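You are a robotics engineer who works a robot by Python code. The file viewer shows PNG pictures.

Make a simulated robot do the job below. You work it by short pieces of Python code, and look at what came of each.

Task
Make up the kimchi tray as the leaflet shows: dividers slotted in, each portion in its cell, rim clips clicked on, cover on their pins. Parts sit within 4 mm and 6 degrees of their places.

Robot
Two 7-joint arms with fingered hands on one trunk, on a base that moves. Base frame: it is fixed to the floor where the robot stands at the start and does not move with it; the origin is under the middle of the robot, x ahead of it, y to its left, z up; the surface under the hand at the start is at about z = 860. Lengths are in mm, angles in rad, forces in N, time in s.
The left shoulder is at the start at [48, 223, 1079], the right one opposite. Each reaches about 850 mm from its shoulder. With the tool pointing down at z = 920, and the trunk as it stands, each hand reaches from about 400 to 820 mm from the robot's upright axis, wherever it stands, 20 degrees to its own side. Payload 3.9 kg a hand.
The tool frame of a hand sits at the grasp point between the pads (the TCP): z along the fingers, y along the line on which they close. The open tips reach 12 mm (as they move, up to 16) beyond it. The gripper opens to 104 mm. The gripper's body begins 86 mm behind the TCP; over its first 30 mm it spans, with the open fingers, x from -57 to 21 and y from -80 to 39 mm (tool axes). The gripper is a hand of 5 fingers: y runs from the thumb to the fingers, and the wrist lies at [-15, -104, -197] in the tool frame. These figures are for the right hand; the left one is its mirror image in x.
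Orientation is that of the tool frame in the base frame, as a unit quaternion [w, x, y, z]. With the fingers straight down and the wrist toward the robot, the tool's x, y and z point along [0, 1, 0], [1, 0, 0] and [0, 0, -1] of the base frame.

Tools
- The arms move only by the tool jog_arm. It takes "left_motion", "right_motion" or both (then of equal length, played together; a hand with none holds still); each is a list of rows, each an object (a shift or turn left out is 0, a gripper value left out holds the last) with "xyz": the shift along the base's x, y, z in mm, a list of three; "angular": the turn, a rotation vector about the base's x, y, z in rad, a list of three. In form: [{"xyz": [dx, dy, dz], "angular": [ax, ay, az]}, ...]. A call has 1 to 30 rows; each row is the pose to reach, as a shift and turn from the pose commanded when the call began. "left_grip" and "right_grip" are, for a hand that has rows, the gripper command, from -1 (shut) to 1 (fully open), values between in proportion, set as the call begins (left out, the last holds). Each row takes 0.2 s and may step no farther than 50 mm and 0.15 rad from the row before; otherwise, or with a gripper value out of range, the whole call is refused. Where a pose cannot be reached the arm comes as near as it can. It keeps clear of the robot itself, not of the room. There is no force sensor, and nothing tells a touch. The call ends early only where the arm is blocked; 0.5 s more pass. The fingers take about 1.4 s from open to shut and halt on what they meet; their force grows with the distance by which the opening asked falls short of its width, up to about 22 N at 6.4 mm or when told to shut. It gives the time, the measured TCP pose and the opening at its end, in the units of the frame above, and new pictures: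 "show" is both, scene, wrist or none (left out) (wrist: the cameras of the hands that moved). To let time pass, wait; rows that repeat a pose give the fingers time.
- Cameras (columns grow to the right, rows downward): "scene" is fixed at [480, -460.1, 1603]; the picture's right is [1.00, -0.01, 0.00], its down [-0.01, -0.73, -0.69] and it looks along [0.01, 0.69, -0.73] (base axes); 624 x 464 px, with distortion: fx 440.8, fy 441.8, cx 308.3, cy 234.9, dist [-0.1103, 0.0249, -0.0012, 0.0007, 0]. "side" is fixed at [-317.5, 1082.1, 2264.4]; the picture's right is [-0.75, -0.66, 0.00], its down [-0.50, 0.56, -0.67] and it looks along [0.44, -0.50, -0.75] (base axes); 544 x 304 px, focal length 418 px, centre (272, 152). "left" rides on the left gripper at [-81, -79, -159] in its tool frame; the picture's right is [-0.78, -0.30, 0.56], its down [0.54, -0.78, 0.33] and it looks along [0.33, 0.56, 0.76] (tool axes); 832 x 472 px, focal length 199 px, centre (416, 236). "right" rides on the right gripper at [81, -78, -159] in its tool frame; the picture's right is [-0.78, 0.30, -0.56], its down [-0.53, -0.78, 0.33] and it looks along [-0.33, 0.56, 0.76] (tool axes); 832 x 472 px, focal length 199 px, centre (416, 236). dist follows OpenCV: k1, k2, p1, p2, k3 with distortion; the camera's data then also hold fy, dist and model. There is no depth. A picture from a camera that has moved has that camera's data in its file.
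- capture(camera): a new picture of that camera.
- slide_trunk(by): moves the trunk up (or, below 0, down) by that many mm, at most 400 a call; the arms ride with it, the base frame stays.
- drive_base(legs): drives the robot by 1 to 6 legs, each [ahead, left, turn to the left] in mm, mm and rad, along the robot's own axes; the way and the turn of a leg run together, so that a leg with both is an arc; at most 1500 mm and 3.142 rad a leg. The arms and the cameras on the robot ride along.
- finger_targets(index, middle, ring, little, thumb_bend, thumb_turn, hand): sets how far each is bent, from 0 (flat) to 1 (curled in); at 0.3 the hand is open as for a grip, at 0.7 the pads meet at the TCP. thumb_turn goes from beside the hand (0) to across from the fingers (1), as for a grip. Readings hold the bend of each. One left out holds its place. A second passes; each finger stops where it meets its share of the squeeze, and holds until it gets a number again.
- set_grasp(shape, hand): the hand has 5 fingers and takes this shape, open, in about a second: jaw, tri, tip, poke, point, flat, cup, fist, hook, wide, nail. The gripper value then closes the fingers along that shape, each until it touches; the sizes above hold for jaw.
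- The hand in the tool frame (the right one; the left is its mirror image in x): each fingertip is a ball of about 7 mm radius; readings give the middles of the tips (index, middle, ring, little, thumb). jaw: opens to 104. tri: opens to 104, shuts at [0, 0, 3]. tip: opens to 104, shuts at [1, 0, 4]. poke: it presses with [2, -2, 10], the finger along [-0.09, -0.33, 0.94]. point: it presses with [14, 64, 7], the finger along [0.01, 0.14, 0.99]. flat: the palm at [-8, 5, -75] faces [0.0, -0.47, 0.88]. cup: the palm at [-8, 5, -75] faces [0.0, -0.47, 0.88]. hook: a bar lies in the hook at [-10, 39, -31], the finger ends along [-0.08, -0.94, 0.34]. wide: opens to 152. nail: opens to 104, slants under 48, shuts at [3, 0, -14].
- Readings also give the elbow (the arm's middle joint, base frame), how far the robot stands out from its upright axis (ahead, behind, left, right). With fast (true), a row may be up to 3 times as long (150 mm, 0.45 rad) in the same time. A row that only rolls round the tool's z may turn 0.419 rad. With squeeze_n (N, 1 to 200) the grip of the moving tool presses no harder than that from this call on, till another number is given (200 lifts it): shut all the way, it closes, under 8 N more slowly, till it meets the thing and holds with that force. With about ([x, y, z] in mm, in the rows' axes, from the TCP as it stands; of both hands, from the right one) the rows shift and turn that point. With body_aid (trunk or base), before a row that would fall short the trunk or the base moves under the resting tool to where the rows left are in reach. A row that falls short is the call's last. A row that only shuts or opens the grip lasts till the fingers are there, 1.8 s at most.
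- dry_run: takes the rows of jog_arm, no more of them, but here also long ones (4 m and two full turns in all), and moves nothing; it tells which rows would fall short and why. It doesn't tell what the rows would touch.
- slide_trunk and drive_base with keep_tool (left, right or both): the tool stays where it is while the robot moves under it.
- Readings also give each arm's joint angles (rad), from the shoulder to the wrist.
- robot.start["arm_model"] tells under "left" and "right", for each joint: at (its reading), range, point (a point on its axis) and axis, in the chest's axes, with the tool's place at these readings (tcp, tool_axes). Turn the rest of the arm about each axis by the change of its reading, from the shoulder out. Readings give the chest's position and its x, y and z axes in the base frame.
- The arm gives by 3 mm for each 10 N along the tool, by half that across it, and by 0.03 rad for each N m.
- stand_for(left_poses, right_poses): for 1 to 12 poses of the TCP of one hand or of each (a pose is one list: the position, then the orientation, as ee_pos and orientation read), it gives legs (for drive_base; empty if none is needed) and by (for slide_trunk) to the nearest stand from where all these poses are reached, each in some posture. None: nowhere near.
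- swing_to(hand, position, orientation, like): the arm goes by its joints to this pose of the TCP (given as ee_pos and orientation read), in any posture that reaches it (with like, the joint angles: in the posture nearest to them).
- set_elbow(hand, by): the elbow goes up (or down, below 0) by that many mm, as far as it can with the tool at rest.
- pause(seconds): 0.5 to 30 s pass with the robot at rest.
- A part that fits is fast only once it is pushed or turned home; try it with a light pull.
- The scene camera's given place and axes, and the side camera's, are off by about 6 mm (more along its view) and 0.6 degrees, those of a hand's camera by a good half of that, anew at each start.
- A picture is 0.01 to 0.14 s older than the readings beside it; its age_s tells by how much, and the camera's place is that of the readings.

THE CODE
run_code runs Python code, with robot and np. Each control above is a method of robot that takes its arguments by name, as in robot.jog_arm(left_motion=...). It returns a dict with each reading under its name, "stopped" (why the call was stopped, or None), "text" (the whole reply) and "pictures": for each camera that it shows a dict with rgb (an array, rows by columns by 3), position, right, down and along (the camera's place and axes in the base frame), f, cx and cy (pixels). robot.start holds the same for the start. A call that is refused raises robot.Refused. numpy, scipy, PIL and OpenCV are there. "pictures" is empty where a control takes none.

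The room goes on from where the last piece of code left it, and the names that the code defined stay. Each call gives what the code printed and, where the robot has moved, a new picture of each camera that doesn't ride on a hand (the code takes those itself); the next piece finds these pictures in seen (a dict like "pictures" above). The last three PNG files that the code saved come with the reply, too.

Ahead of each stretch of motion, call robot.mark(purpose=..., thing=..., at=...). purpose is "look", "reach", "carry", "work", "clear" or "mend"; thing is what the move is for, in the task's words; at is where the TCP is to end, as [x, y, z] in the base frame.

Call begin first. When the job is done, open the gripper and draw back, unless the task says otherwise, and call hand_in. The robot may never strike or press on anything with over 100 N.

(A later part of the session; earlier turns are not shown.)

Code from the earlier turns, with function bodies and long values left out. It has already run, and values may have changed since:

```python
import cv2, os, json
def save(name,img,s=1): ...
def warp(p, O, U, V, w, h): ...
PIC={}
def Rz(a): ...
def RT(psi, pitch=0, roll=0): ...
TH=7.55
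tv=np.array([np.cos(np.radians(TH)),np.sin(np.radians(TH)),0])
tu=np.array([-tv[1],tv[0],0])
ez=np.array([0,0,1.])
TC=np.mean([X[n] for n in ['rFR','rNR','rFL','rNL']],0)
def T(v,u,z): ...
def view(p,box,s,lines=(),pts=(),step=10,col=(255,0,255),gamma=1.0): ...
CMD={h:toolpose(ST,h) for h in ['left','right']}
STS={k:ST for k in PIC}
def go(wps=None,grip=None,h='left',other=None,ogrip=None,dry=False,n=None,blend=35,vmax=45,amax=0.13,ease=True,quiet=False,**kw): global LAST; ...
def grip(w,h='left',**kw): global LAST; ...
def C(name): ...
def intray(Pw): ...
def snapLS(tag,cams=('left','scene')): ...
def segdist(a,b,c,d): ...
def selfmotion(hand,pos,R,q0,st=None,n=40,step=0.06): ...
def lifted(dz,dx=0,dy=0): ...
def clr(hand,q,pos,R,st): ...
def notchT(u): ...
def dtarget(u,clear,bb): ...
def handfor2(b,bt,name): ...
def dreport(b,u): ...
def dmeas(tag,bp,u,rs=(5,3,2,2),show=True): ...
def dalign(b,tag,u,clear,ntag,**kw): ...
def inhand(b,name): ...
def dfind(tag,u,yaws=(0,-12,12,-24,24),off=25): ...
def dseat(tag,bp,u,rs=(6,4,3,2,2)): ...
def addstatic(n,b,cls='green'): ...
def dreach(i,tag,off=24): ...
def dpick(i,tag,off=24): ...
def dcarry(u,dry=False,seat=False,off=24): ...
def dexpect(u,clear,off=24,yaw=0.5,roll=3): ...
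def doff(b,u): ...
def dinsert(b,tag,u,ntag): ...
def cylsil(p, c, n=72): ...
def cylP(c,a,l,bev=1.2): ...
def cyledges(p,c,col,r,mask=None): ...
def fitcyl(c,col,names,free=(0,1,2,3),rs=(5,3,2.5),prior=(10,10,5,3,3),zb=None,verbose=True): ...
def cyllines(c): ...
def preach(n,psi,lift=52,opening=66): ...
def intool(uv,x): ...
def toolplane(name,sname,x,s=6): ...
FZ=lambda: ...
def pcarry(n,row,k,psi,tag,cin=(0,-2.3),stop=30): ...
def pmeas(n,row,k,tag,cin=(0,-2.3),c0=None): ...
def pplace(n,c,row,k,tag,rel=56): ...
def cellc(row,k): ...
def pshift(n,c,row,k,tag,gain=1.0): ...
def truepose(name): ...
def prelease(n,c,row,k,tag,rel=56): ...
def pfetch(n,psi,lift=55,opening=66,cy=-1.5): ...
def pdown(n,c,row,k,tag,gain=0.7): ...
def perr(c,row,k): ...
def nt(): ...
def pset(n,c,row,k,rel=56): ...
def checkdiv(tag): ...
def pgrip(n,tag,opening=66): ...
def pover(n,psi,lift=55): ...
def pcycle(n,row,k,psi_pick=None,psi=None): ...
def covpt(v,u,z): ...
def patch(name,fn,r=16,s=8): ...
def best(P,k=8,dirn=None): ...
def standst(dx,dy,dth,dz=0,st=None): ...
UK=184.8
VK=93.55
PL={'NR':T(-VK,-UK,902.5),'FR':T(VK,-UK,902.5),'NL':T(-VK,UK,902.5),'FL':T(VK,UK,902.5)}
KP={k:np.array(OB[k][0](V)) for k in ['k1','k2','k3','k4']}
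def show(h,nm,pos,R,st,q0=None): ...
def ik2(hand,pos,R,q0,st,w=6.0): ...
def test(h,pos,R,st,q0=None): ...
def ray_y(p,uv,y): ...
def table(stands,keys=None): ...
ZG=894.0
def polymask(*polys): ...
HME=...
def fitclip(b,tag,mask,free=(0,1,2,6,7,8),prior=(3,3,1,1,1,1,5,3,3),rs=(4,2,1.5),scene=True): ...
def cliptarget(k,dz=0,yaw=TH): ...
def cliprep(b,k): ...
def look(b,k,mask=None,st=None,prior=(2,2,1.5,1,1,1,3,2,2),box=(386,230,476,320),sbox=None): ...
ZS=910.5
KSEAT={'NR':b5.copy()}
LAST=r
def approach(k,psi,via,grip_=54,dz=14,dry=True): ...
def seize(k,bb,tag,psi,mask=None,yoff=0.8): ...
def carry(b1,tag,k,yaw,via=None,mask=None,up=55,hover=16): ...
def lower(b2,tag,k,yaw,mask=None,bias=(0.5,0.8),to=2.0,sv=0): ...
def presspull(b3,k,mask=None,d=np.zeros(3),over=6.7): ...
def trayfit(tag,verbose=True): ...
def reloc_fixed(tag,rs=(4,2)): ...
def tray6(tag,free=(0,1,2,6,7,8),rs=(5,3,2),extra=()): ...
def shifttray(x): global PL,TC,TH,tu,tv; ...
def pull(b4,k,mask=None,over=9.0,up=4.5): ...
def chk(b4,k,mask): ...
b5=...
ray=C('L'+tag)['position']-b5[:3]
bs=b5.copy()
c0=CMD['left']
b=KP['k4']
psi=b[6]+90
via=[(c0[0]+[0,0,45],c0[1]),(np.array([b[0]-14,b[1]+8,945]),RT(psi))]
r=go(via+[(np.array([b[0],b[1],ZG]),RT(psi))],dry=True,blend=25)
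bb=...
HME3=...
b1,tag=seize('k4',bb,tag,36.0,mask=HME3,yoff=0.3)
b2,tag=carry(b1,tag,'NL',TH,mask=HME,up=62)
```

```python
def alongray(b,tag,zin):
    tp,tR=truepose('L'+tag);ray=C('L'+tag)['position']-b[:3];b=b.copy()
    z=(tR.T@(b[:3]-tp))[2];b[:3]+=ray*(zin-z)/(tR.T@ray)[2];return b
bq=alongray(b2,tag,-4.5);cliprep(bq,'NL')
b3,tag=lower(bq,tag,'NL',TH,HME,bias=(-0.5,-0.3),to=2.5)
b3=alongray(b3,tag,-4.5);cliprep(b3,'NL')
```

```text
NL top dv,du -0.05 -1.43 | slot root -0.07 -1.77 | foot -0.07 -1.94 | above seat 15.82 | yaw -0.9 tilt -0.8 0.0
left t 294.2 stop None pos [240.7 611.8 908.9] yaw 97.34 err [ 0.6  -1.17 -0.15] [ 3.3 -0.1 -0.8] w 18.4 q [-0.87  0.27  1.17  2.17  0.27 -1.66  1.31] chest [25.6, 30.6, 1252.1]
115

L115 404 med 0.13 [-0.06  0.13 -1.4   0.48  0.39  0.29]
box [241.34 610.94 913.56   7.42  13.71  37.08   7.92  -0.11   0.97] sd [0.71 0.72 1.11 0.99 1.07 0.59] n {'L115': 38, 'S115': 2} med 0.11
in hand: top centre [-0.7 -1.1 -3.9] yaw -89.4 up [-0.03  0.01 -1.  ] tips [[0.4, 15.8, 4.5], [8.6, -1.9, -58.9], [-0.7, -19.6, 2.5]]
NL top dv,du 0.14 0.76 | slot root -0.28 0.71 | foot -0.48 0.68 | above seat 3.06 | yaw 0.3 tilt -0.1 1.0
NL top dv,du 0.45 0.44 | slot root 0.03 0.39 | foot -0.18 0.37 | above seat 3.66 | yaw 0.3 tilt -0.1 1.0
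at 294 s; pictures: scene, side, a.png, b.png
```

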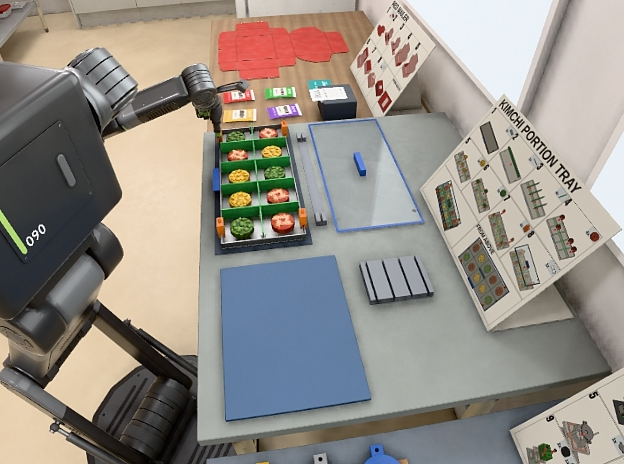

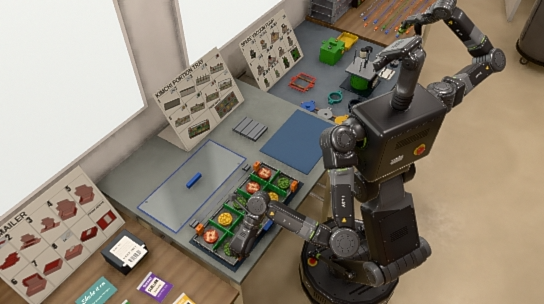

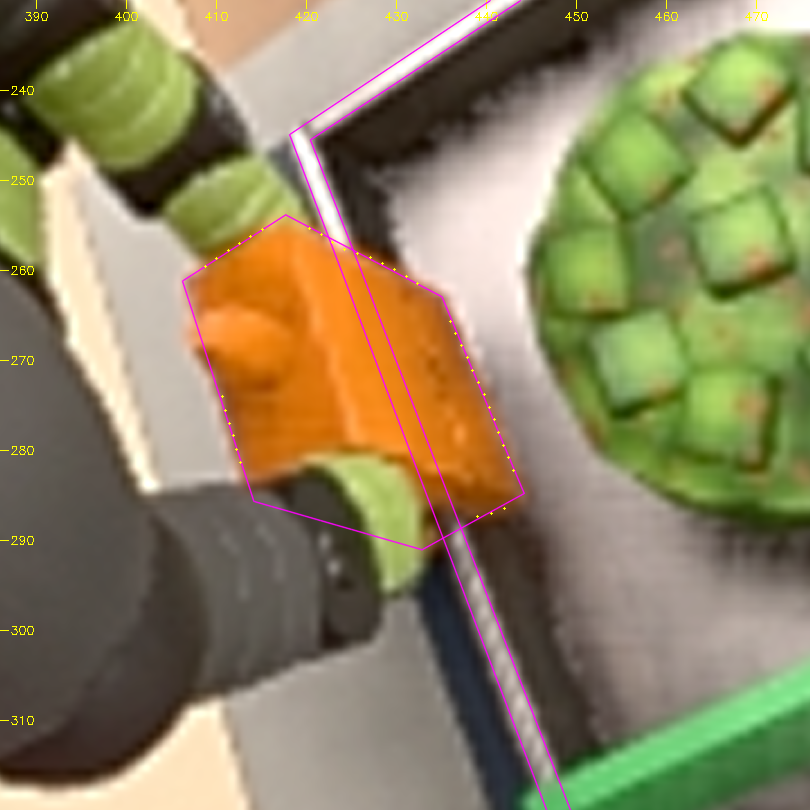

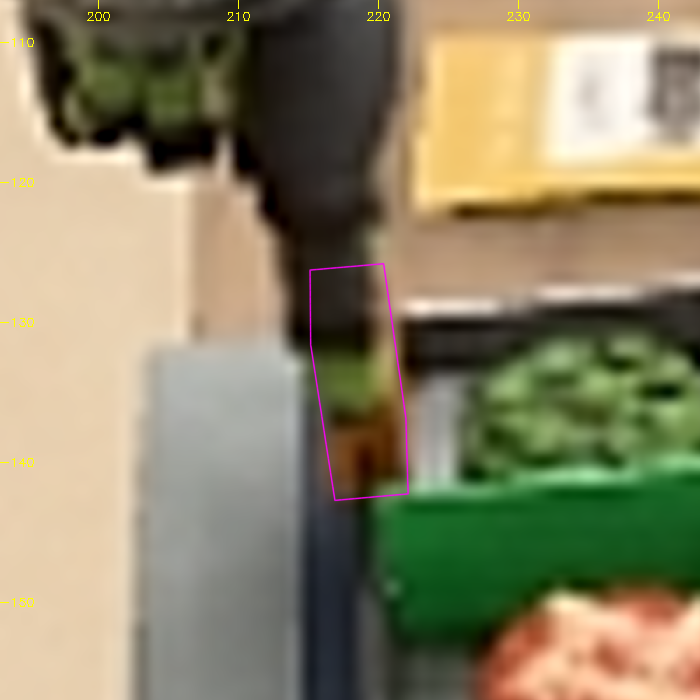

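```python
b4,tag=presspull(b3,'NL',HME,d=-0.2*tv-0.2*tu,over=9.3)
print(LAST['left_fingertips'])
err=truepose('L'+tag)[0][2]-CMD['left'][0][2]
if abs(b4[2]-ZS)<1.8 and max(abs(b4[7]),abs(b4[8]))<3.5:
    b5,tag,x=pull(b4,'NL',HME,over=err+0.5,up=6.0)
```

```text
left t 295.5 stop None pos [242.3 613.2 905. ] yaw 97.34 err [2.37 0.45 8.91] [11.4 -1.6 -0.7] w 18.4 q [-0.86  0.26  1.15  2.15  0.25 -1.63  1.31] chest [25.3, 28.9, 1254.0]
116

L116 411 med 0.12 [ 0.11 -0.38  0.6  -0.05  0.64 -0.53]
box [241.28 610.55 910.07   7.42  13.71  37.08   7.86  -0.18   0.98] sd [0.71 0.74 1.12 0.93 1.02 0.57] n {'L116': 39, 'S116': 2} med 0.09
in hand: top centre [-0.5 -1.  -5.2] yaw -89.5 up [-0.03  0.02 -1.  ] tips [[0.4, 15.8, 4.5], [8.6, -1.9, -58.9], [-0.7, -19.6, 2.5]]
NL top dv,du 0.04 0.37 | slot root -0.39 0.29 | foot -0.60 0.25 | above seat -0.43 | yaw 0.2 tilt -0.2 1.0
true z - cmd 8.753524184777348
[[0.4, 15.8, 4.5], [8.6, -1.9, -58.9], [25.0, -3.4, -65.4], [36.3, -6.0, -70.6], [-0.7, -19.6, 2.5]]
left t 296.1 stop None pos [240.9 612.2 906.1] yaw 97.46 err [ 0.97 -0.55  0.76] [ 5.4 -2.   1.2] w 18.4 q [-0.86  0.27  1.16  2.16  0.26 -1.65  1.31] chest [25.9, 30.6, 1252.7]
left t 297.3 stop None pos [240.2 612.3 911.5] yaw 97.23 err [ 0.27 -0.45  0.16] [ 5.4 -2.  -2.8] w 18.6 q [-0.87  0.27  1.18  2.17  0.27 -1.66  1.3 ] chest [25.6, 30.0, 1253.5]
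117

L117 88 med 0.06 [ 0.46  0.31 -0.13  0.3  -0.42  0.19]
117 tray dv -0.16 du 0.40 dz -0.09 yaw 0.042 tilt -0.107 0.171 sd [0.13 0.1  0.1  0.04 0.05 0.11] med 0.12
box [240.87 610.14 915.39   7.42  13.71  37.08   8.19  -0.57   0.68] sd [0.98 0.96 1.56 0.99 1.12 0.64] n {'L117': 40, 'S117': 2} med 0.10
in hand: top centre [-0.8 -1.7 -3.8] yaw -89.2 up [-0.02  0.02 -1.  ] tips [[0.6, 16.8, 5.0], [8.0, -2.6, -57.0], [0.3, -22.7, 3.2]]
NL top dv,du -0.43 0.02 | slot root -0.72 -0.23 | foot -0.87 -0.35 | above seat 4.89 | yaw 0.5 tilt -0.6 0.7
true z - cmd 0.2518650912602425
at 297 s; pictures: scene, side, a.png, b.png
```

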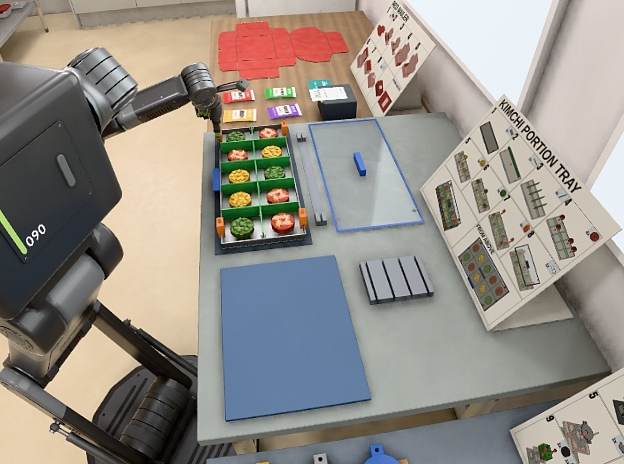

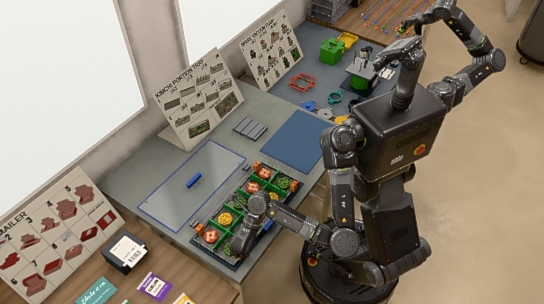

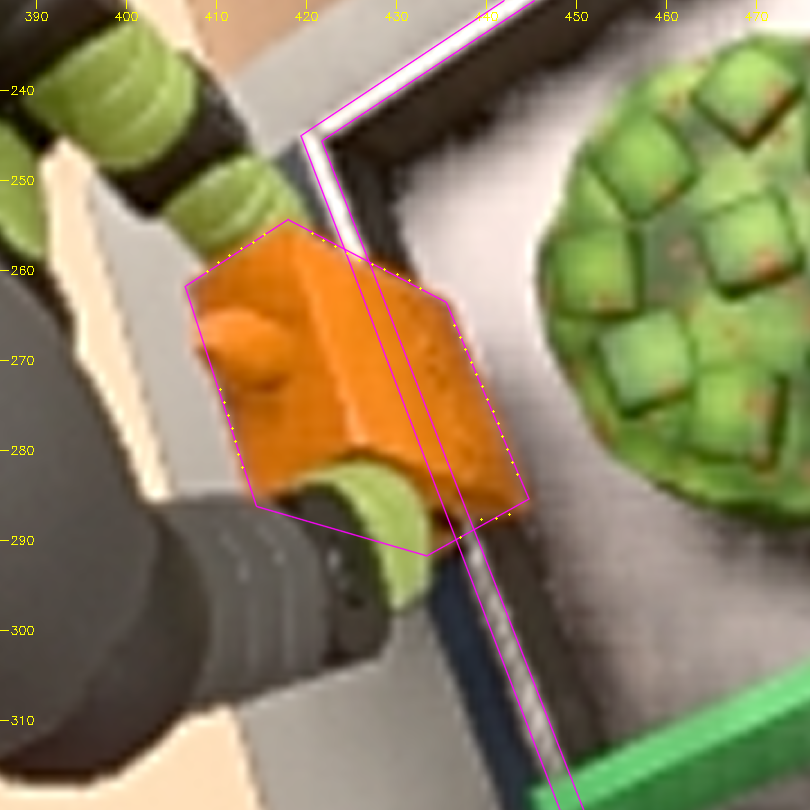

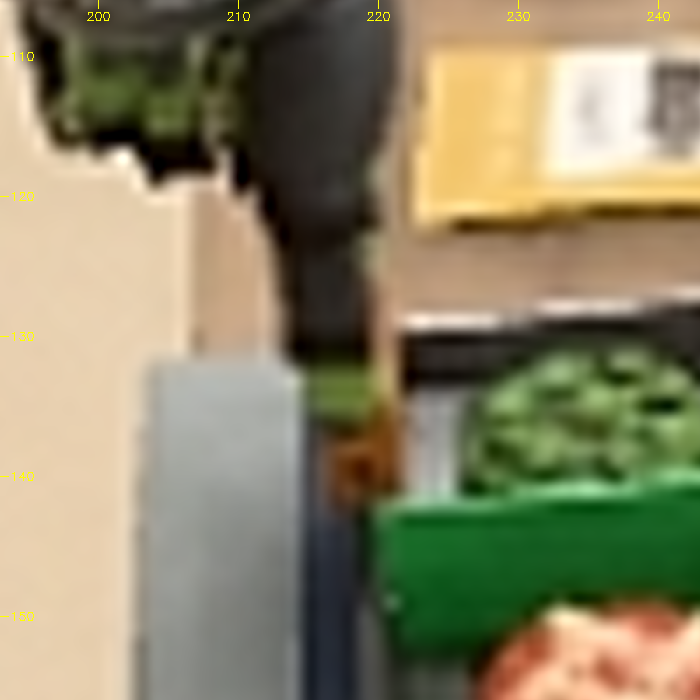

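```python
c0=CMD['left'];st0=LAST
robot.mark(purpose='mend',thing='rim clip',at=[float(v) for v in c0[0]+[0,0,15]])
go([(c0[0]+[0,0,15],c0[1])],vmax=6,grip=0,squeeze_n=200)
print(LAST['left_fingertips'])
b2,tag=look(b5,'NL',mask=HME,st=st0)
x=tray6(tag,(0,1,6))
bq=alongray(b2,tag,-4.5);cliprep(bq,'NL')
```

```text
left t 298.5 stop None pos [241.6 614.1 926.1] yaw 97.34 err [ 1.67  1.35 -0.24] [ 3.3 -0.1 -0.8] w 17.6 q [-0.87  0.29  1.22  2.19  0.3  -1.7   1.29] chest [25.7, 30.1, 1253.5]
[[-0.9, 15.6, 4.3], [7.8, -3.3, -58.2], [24.8, -3.6, -65.0], [36.9, -4.9, -69.8], [0.7, -19.8, 3.2]]
118

L118 406 med 0.12 [ 1.57  0.1   0.04  0.36 -0.32 -1.24]
box [241.16 612.12 930.31   7.42  13.71  37.08   5.44  -1.5   -0.59] sd [0.71 0.76 1.11 1.11 1.19 0.61] n {'L118': 41, 'S118': 4} med 0.14
in hand: top centre [-0.8 -0.6 -3.3] yaw -91.9 up [-0.    0.03 -1.  ] tips [[-0.9, 15.6, 4.3], [7.8, -3.3, -58.2], [0.7, -19.8, 3.2]]
NL top dv,du 0.12 1.95 | slot root 0.36 1.29 | foot 0.47 0.96 | above seat 19.81 | yaw -2.2 tilt -1.5 -0.6
118 tray dv 0.06 du -0.12 dz 0.00 yaw 0.047 tilt 0.000 0.000 sd [0.06 0.06 0.03] med 0.12
NL top dv,du 0.74 1.31 | slot root 0.97 0.64 | foot 1.08 0.32 | above seat 21.02 | yaw -2.2 tilt -1.5 -0.6
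at 299 s; pictures: scene, side, a.png, b.png
```

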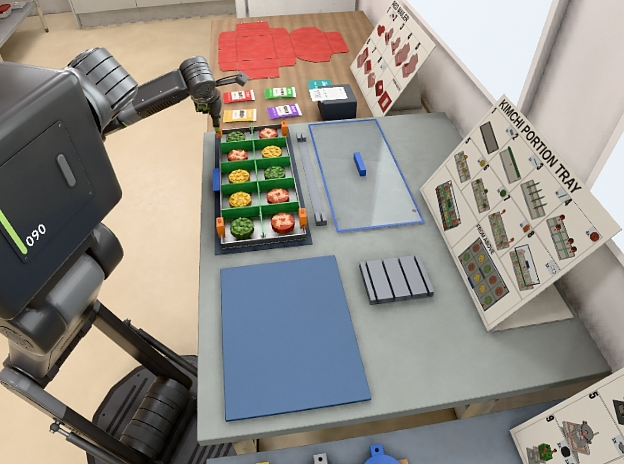

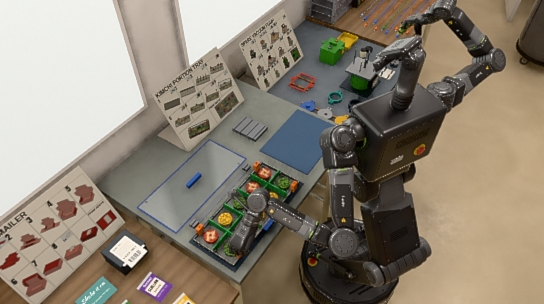

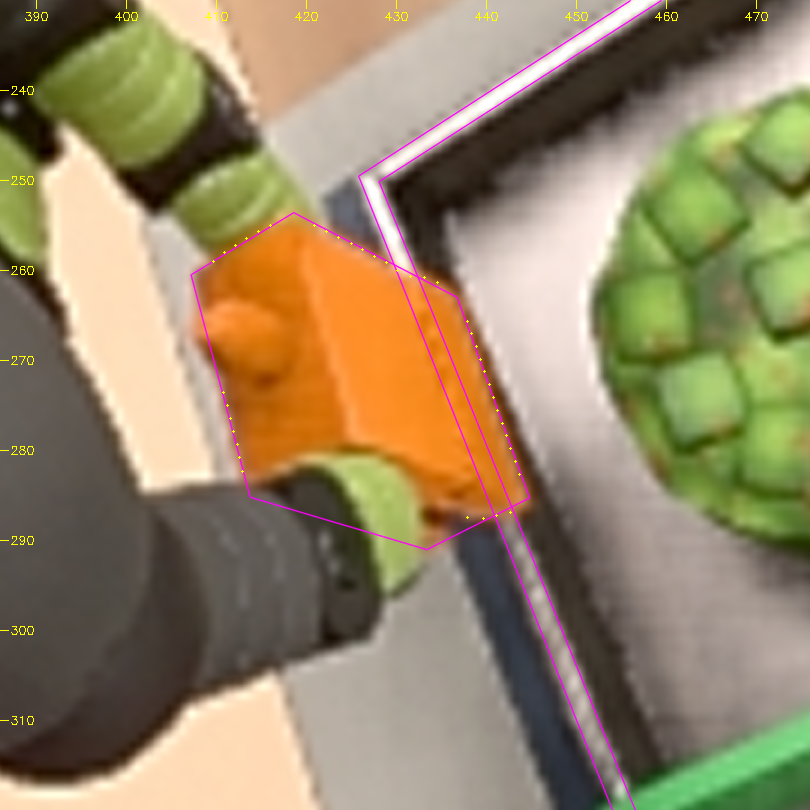

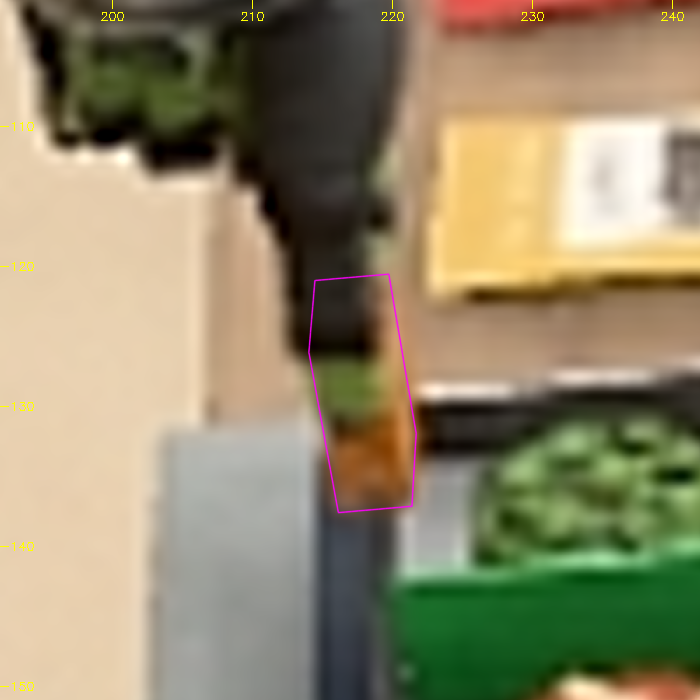

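```python
c0=CMD['left'];st0=LAST
R=Rz(np.radians(2.0))@c0[1];p=c0[0]-0.4*tv-0.3*tu
robot.mark(purpose='mend',thing='rim clip',at=[float(v) for v in p-[0,0,21]])
go([(p-[0,0,6],R),(p-[0,0,17.5],R)],vmax=6,amax=0.04,blend=1)
b3,tag=look(b2,'NL',mask=HME,st=st0)
b3=alongray(b3,tag,-4.2);cliprep(b3,'NL')
o=intray(b3[:3])-intray(PL['NL'])
if abs(o[0])<1.1 and abs(o[1])<1.3:
    b4,tag=presspull(b3,'NL',HME,d=-0.5*o[0]*tv-0.7*o[1]*tu,over=10.0)
    print(LAST['left_fingertips'])
    err=truepose('L'+tag)[0][2]-CMD['left'][0][2]
    if abs(b4[2]-ZS)<1.8 and max(abs(b4[7]),abs(b4[8]))<3.5:
        b5,tag,x=pull(b4,'NL',HME,over=err+0.5,up=6.0)
```

```text
left t 299.7 stop None pos [239.7 613.2 909.3] yaw 99.41 err [0.13 0.8  0.46] [ 7.4 -3.8  0.4] w 17.3 q [-0.85  0.27  1.17  2.16  0.25 -1.69  1.32] chest [25.6, 30.1, 1253.5]
119

L119 403 med 0.13 [ 0.01 -0.12  0.46  0.43  0.41 -0.37]
box [241.38 611.89 913.11   7.42  13.71  37.08   9.57  -1.07   0.92] sd [0.84 0.77 1.27 1.   1.19 0.64] n {'L119': 39, 'S119': 2} med 0.12
in hand: top centre [-1.4 -0.5 -3.6] yaw -89.9 up [-0.03  0.02 -1.  ] tips [[-0.9, 15.6, 4.3], [7.8, -3.3, -58.2], [-0.7, -20.0, 2.4]]
NL top dv,du 0.32 1.69 | slot root -0.07 1.21 | foot -0.25 0.98 | above seat 2.61 | yaw 1.9 tilt -1.1 0.9
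NL top dv,du 0.63 1.39 | slot root 0.24 0.91 | foot 0.06 0.68 | above seat 3.21 | yaw 1.9 tilt -1.1 0.9
at 300 s; pictures: scene, side, a.png, b.png
```

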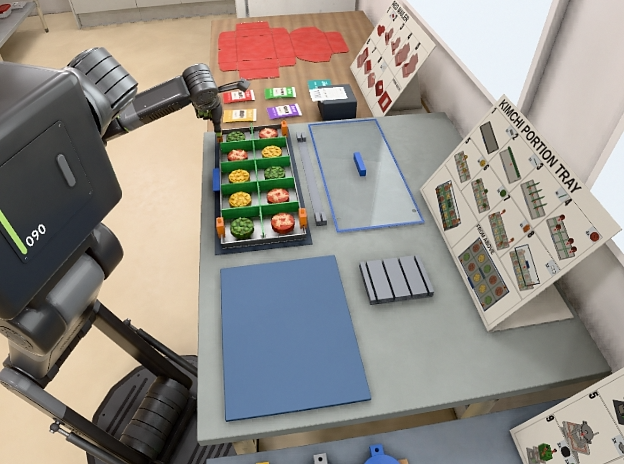

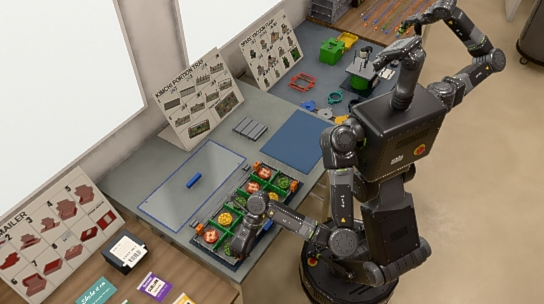

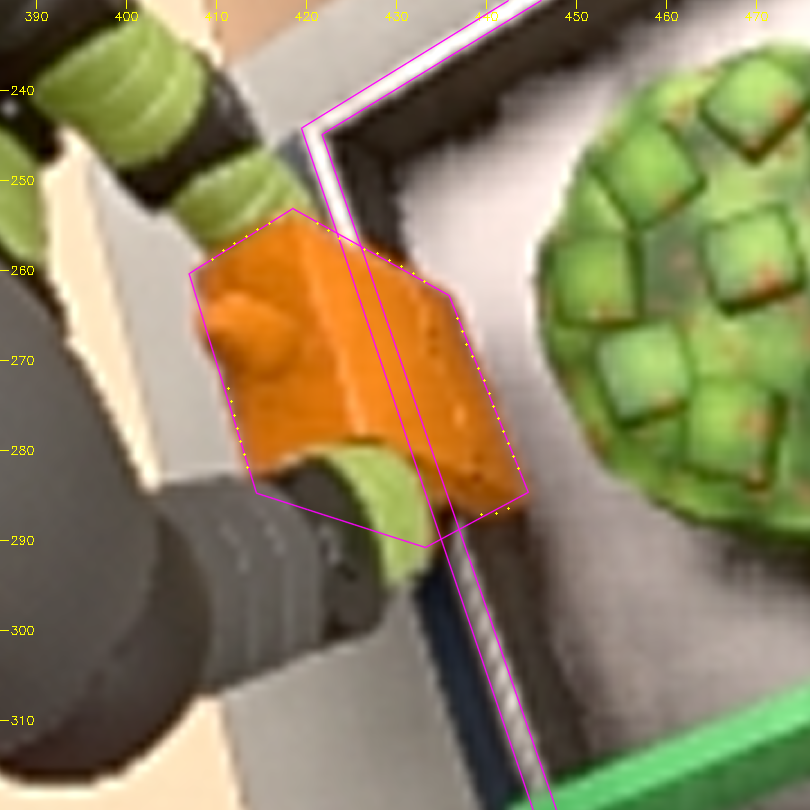

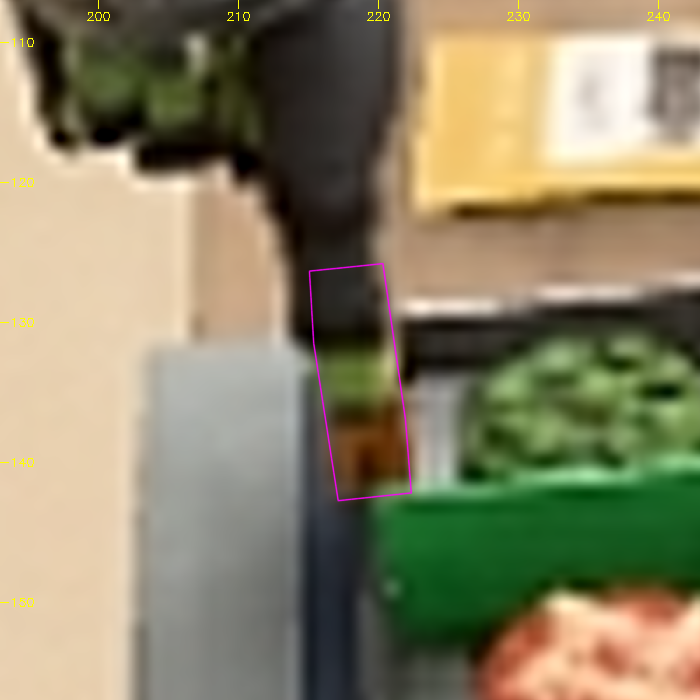

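```python
c0=CMD['left'];R=Rz(np.radians(-1.2))@c0[1];p=c0[0]-0.3*tv-1.2*tu
robot.mark(purpose='work',thing='rim clip',at=[float(v) for v in p-[0,0,3.2]])
go([(p-[0,0,1],R),(p-[0,0,13.2],R)],vmax=2.5,amax=0.03,blend=0.3)
bb=b3.copy();bb[2]=ZS;bb[:3]+=-1.2*tu
b4,tag=look(bb,'NL',mask=HME);print(LAST['left_fingertips'])
err=truepose('L'+tag)[0][2]-CMD['left'][0][2];print(err)
if abs(b4[2]-ZS)<1.8 and max(abs(b4[7]),abs(b4[8]))<3.5:
    b5,tag,x=pull(b4,'NL',HME,over=err+0.5,up=6.0)
```

```text
left t 301.4 stop None pos [239.6 611.6 904.2] yaw 98.50 err [0.16 0.43 8.56] [17.9 -9.1  5.4] w 17.7 q [-0.86  0.26  1.15  2.16  0.24 -1.64  1.33] chest [23.6, 29.1, 1253.8]
120

L120 406 med 0.13 [-0.02 -1.11  0.58 -0.42  0.62 -0.5 ]
box [241.48 610.83 910.     7.42  13.71  37.08   8.39  -0.28   1.33] sd [0.76 0.79 1.2  0.93 1.1  0.59] n {'L120': 38, 'S120': 2} med 0.10
in hand: top centre [-1.6 -0.4 -5.1] yaw -90.1 up [-0.04  0.02 -1.  ] tips [[-0.3, 16.5, 4.0], [7.8, -3.3, -58.2], [-0.7, -20.0, 2.4]]
NL top dv,du 0.27 0.63 | slot root -0.31 0.50 | foot -0.59 0.43 | above seat -0.50 | yaw 0.7 tilt -0.3 1.3
[[-0.3, 16.5, 4.0], [7.8, -3.3, -58.2], [24.8, -3.6, -65.0], [37.0, -5.5, -70.7], [-0.7, -20.0, 2.4]]
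9.19439611294365
left t 302.0 stop None pos [240.7 612.8 906.2] yaw 98.72 err [1.26 1.63 0.87] [ 7.3 -1.9  9.4] w 17.8 q [-0.86  0.26  1.16  2.17  0.25 -1.66  1.32] chest [25.7, 31.4, 1252.4]
left t 303.4 stop None pos [241.2 609.5 912.1] yaw 98.38 err [ 1.76 -1.67  0.77] [ 3.3 -2.1  3.4] w 19.3 q [-0.86  0.27  1.17  2.18  0.26 -1.68  1.32] chest [26.2, 30.9, 1253.6]
121

L121 88 med 0.06 [ 0.55  0.22 -0.38  0.2  -0.4   0.06]
121 tray dv -0.00 du -0.92 dz -0.12 yaw 0.031 tilt -0.129 0.077 sd [0.13 0.1  0.09 0.04 0.05 0.11] med 0.12
box [240.58 608.49 913.56   7.42  13.71  37.08  11.48   0.53   0.3 ] sd [1.16 1.13 1.82 1.17 1.51 0.71] n {'L121': 38, 'S121': 3} med 0.15
in hand: top centre [ 0.3 -1.  -2.3] yaw -86.9 up [-0.02 -0.   -1.  ] tips [[-0.1, 17.4, 4.8], [8.7, -2.5, -55.7], [-1.5, -22.5, 2.8]]
NL top dv,du -0.93 -1.57 | slot root -1.08 -1.35 | foot -1.15 -1.24 | above seat 3.06 | yaw 3.8 tilt 0.5 0.3
true z - cmd -0.03400382476058894
at 303 s; pictures: scene, side, a.png, b.png
```

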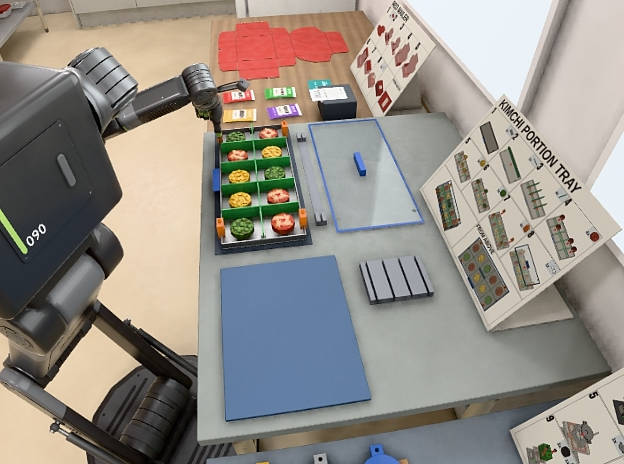

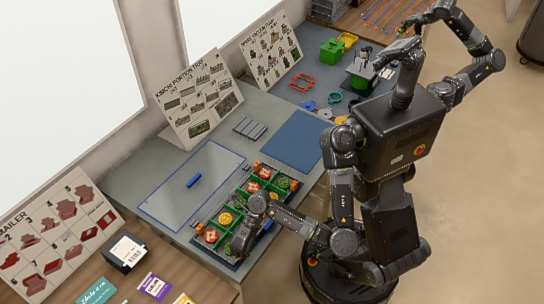

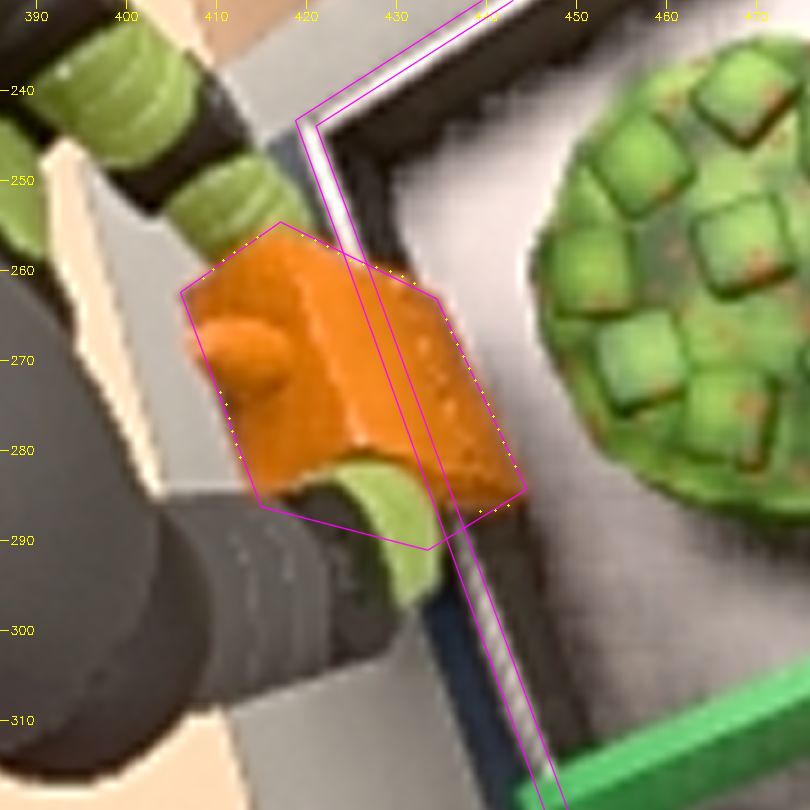

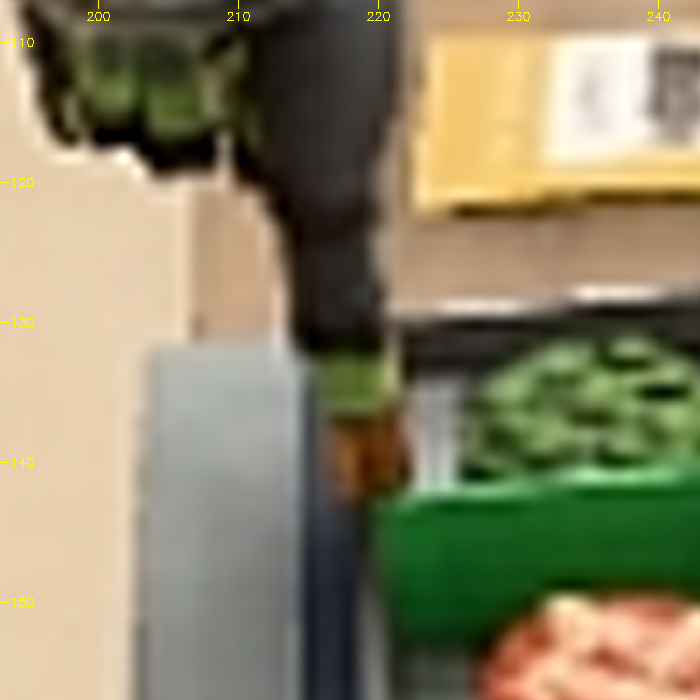

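```python
ts=['116','117','119','120','121']
save('a.png',np.hstack([view(C('L'+t),(402,238,452,300),6,step=10) for t in ts]))
save('b.png',np.hstack([view(C('S'+t),(208,120,232,148),12,step=5,gamma=0.7) for t in ts]))
for t in ts: print(t,truepose('L'+t)[0].round(1),STS['L'+t]['left_fingertips'][0],STS['L'+t]['left_fingertips'][4])
# rim-relative: rectify the clip's inner long face in the plane v = rim centre + 7.42
x=tray6('121',(0,1,6))
ims=[]
for t in ts:
    du=-0.9 if t=='121' else 0
    O=T(-VK+7.42,UK+du+22,925);im=warp(C('L'+t),O,-tu/6,-ez/6,44*6,60*6).copy()
    for z in (910.5,884.5,873.4): cv2.line(im,(0,int((925-z)*6)),(263,int((925-z)*6)),(0,255,255),1)
    for u in (22-13.7,22+13.7): cv2.line(im,(int(u*6),0),(int(u*6),359),(0,255,255),1)
    cv2.putText(im,t,(2,14),0,0.5,(255,255,0),1);ims.append(im)
save('c.png',np.hstack(ims))
```

```text
116 [240.7 611.6 904.8] [0.4, 15.8, 4.5] [-0.7, -19.6, 2.5]
117 [239.9 611.8 911.6] [0.6, 16.8, 5.0] [0.3, -22.7, 3.2]
119 [239.9 612.2 909.5] [-0.9, 15.6, 4.3] [-0.7, -20.0, 2.4]
120 [239.9 611.1 904.8] [-0.3, 16.5, 4.0] [-0.7, -20.0, 2.4]
121 [240.7 609.5 911.3] [-0.1, 17.4, 4.8] [-1.5, -22.5, 2.8]
121 tray dv -0.10 du -1.36 dz 0.00 yaw 0.104 tilt 0.000 0.000 sd [0.06 0.06 0.03] med 0.13
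at 303 s; pictures: a.png, b.png, c.png
```

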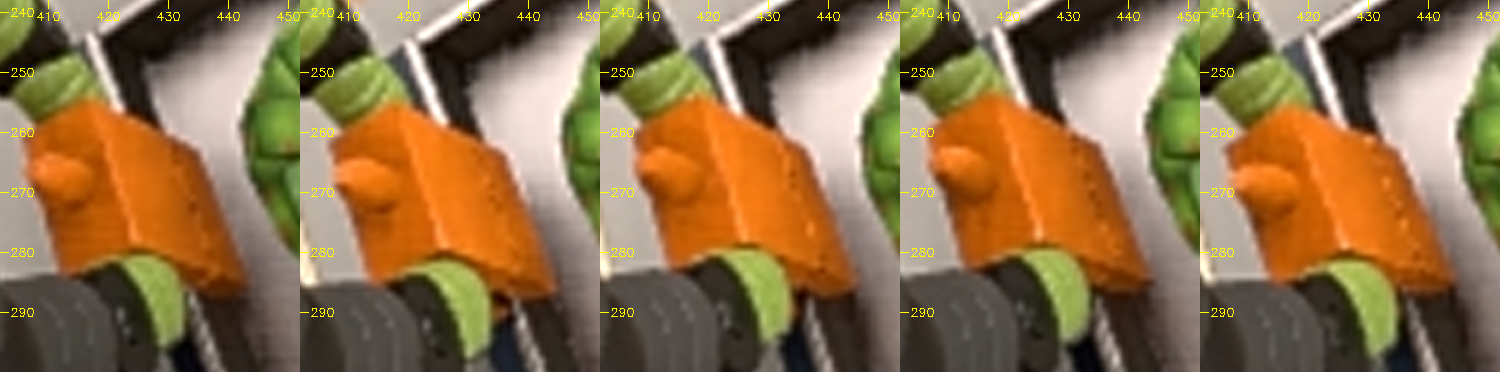

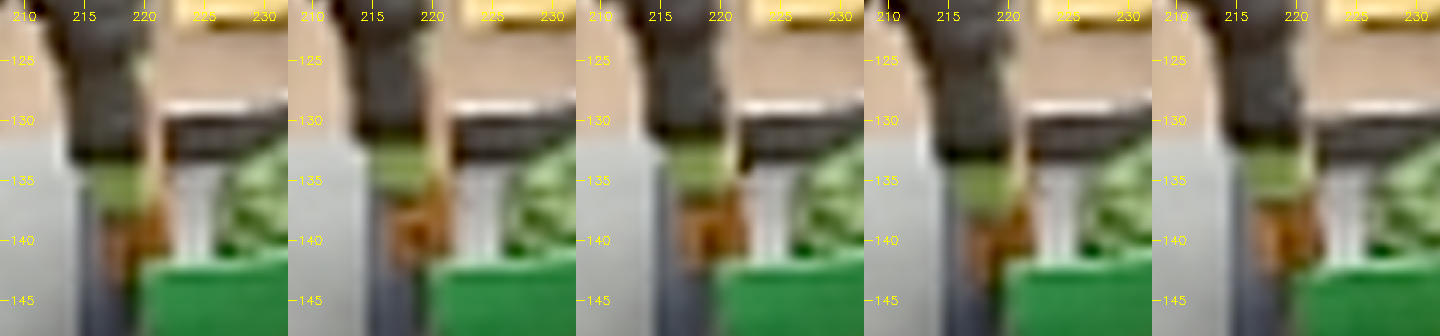

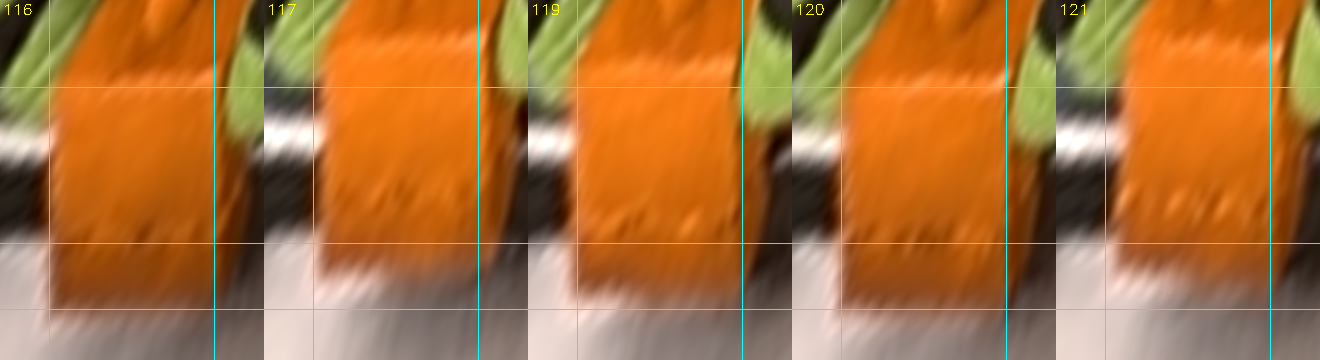

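```python
XT={}
for t in ['115','116','117','118','119','120','121']:
    reloc_fixed(t);XT[t]=tray6(t,(0,1,6));print('   hand',truepose('L'+t)[0].round(1))
def faceview(t,k,sgn,x=None,frame=None):
    # face of the clip that looks toward sgn*tv
    p=PL[k].copy();p[2]=0
    if x is not None: p=p+np.array([x[0],x[1],0])+np.radians(x[6])*np.cross(ez,p-TC)
    O=p+sgn*7.42*tv+22*sgn*tu+925*ez;im=warp(C('L'+t),O,-sgn*tu/6,-ez/6,44*6,60*6).copy()
    for z in (910.5,884.5,873.4): cv2.line(im,(0,int((925-z)*6)),(263,int((925-z)*6)),(0,255,255),1)
    for u in (22-13.7,22+13.7): cv2.line(im,(int(u*6),0),(int(u*6),359),(0,255,255),1)
    cv2.putText(im,k+t,(2,14),0,0.5,(255,255,0),1);return im
for t in ['88','89','90','97','101','102','103','109','110']:
    reloc_fixed(t,);XT[t]=tray6(t,(0,1,6))
r1=[faceview(t,'NR',-1,XT[t]) for t in ['88','89','90']]+[faceview(t,'FL',-1,XT[t]) for t in ['109','110']]+[faceview('116','NL',1,XT['116'])]
r2=[faceview(t,'FR',-1,XT[t]) for t in ['97','101','102','103']]+[faceview(t,'NL',1,XT[t]) for t in ['120','121']]
save('a.png',np.vstack([np.hstack(r1),np.hstack(r2)]))
```

```text
L115 87 med 0.10 [-0.33  0.36 -1.62  0.05  0.5   0.6 ]
115 tray dv -0.28 du -0.02 dz 0.00 yaw 0.054 tilt 0.000 0.000 sd [0.06 0.06 0.03] med 0.14
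   hand [240.2 612.1 909.4]

L116 82 med 0.05 [-0.36 -0.18  0.06 -0.11  0.31 -0.13]
116 tray dv -0.36 du -0.24 dz 0.00 yaw 0.141 tilt 0.000 0.000 sd [0.07 0.06 0.03] med 0.19
   hand [240.2 611.7 904.3]

L117 88 med 0.06 [ 0.46  0.31 -0.13  0.3  -0.42  0.19]
117 tray dv -0.34 du 0.02 dz 0.00 yaw 0.101 tilt 0.000 0.000 sd [0.06 0.06 0.03] med 0.14
   hand [239.9 611.8 911.6]

L118 80 med 0.07 [ 1.01  0.03 -0.42  0.04 -0.7  -0.1 ]
118 tray dv -0.39 du -0.48 dz 0.00 yaw 0.169 tilt 0.000 0.000 sd [0.06 0.06 0.03] med 0.13
   hand [239.7 612.5 926.5]

L119 89 med 0.04 [-0.39  0.14 -0.    0.12  0.27  0.11]
119 tray dv -0.26 du -0.15 dz 0.00 yaw 0.147 tilt 0.000 0.000 sd [0.07 0.06 0.03] med 0.17
   hand [239.5 612.4 909. ]

L120 91 med 0.09 [-0.41 -0.71  0.08 -0.48  0.49 -0.52]
120 tray dv -0.31 du 0.04 dz 0.00 yaw 0.132 tilt 0.000 0.000 sd [0.07 0.06 0.03] med 0.19
   hand [239.5 611.5 904.3]

L121 88 med 0.06 [ 0.55  0.22 -0.38  0.2  -0.4   0.06]
121 tray dv -0.10 du -1.36 dz 0.00 yaw 0.104 tilt 0.000 0.000 sd [0.06 0.06 0.03] med 0.13
   hand [240.7 609.5 911.3]

L88 127 med 0.11 [ 0.25 -0.15  0.91 -0.46 -0.89 -0.65]
88 tray dv -1.10 du 0.15 dz 0.00 yaw -0.268 tilt 0.000 0.000 sd [0.12 0.34 0.07] med 0.14

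L89 132 med 0.08 [ 0.75 -0.08  0.86 -0.44 -0.93 -0.42]
89 tray dv -1.12 du 0.05 dz 0.00 yaw -0.261 tilt 0.000 0.000 sd [0.12 0.33 0.07] med 0.13

L90 161 med 0.09 [ 0.17  0.54 -0.23  1.16 -0.18 -0.05]
90 tray dv -0.98 du -0.39 dz 0.00 yaw -0.256 tilt 0.000 0.000 sd [0.12 0.15 0.06] med 0.16

L97 213 med 0.16 [-0.12  1.43  0.49  0.43 -0.37 -0.74]
97 tray dv -1.07 du -0.31 dz 0.00 yaw -0.214 tilt 0.000 0.000 sd [0.07 0.06 0.03] med 0.13

L101 203 med 0.17 [-0.03  0.67  0.85 -0.76 -0.53 -0.9 ]
101 tray dv -0.00 du 0.08 dz 0.00 yaw 0.038 tilt 0.000 0.000 sd [0.07 0.06 0.03] med 0.12

L102 213 med 0.14 [-0.91  0.7   0.66 -0.41  0.51 -0.5 ]
102 tray dv 0.11 du 0.09 dz 0.00 yaw -0.006 tilt 0.000 0.000 sd [0.07 0.06 0.04] med 0.14

L103 209 med 0.12 [ 0.08  0.29  0.25 -1.11  0.1  -1.04]
103 tray dv -0.04 du 0.22 dz 0.00 yaw 0.038 tilt 0.000 0.000 sd [0.07 0.06 0.04] med 0.13

L109 89 med 0.11 [-0.48 -0.27 -0.18 -0.49  0.15  0.08]
109 tray dv 0.04 du 1.22 dz 0.00 yaw -0.083 tilt 0.000 0.000 sd [0.03 0.06 0.02] med 0.13

L110 99 med 0.05 [ 0.2   0.22  0.23  0.14 -0.25  0.24]
110 tray dv 0.03 du -0.92 dz 0.00 yaw 0.053 tilt 0.000 0.000 sd [0.03 0.06 0.02] med 0.10
at 303 s; pictures: a.png
```

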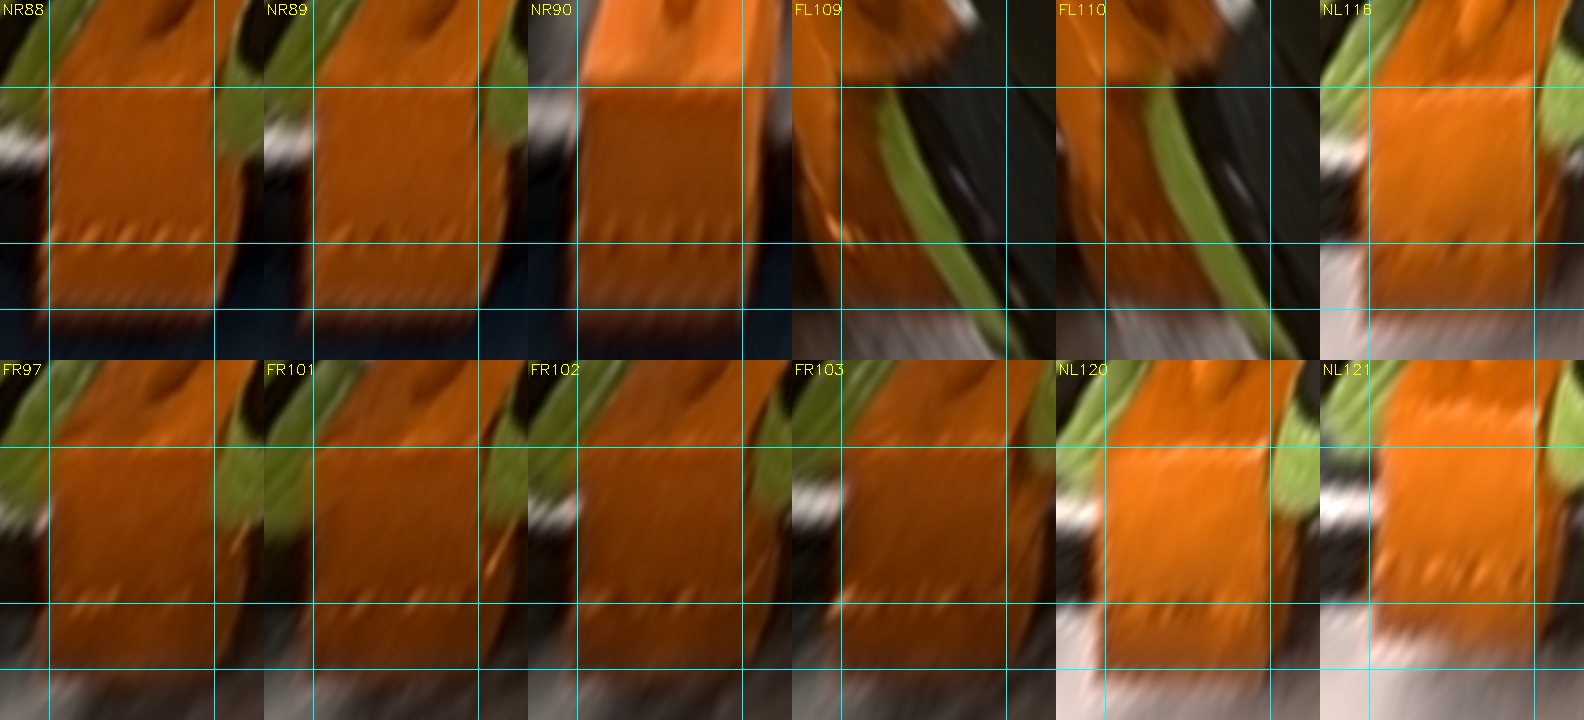

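```python
xx=np.zeros(9);xx[:2]=(0.05*tv-1.3*tu)[:2];xx[6]=0.0;shifttray(xx)
c0=CMD['left'];st0=LAST
R=Rz(np.radians(-1.0))@c0[1]
robot.mark(purpose='mend',thing='rim clip',at=[float(v) for v in c0[0]+[0,0,15]])
go([(c0[0]+[0,0,15],R)],vmax=6,grip=0,squeeze_n=200)
print(LAST['left_fingertips'])
bq=alongray(b5,'121',-3.6)
b2,tag=look(bq,'NL',mask=HME,st=st0)
bq=alongray(b2,tag,-3.6);cliprep(bq,'NL');print(truepose('L'+tag)[0]-CMD['left'][0])
```

```text
left t 304.5 stop None pos [241.4 610.7 926.8] yaw 97.45 err [ 1.96 -0.47  0.47] [ 3.3 -0.1  4.7] w 17.3 q [-0.87  0.28  1.21  2.2   0.3  -1.71  1.29] chest [25.9, 30.7, 1253.6]
[[-0.1, 15.8, 3.4], [8.9, -1.6, -58.9], [25.9, -4.2, -65.4], [37.2, -4.7, -70.6], [-0.7, -20.2, 3.3]]
122

L122 403 med 0.10 [ 0.53 -0.37  0.08  0.22 -0.42  0.14]
box [239.41 609.42 929.47   7.42  13.71  37.08  11.54  -0.1   -0.14] sd [0.73 0.76 1.09 1.   1.11 0.63] n {'L122': 40, 'S122': 3} med 0.13
in hand: top centre [ 0.3 -0.4 -2.7] yaw -85.8 up [-0.01  0.01 -1.  ] tips [[-0.1, 15.8, 3.4], [8.9, -1.6, -58.9], [-0.7, -20.2, 3.3]]
NL top dv,du -2.01 0.81 | slot root -1.95 0.77 | foot -1.92 0.75 | above seat 18.97 | yaw 3.9 tilt -0.1 -0.1
NL top dv,du -1.53 0.31 | slot root -1.47 0.27 | foot -1.43 0.25 | above seat 19.91 | yaw 3.9 tilt -0.1 -0.1
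[ 0.29 -1.33  0.48]
at 305 s; pictures: scene, side, a.png, b.png
```

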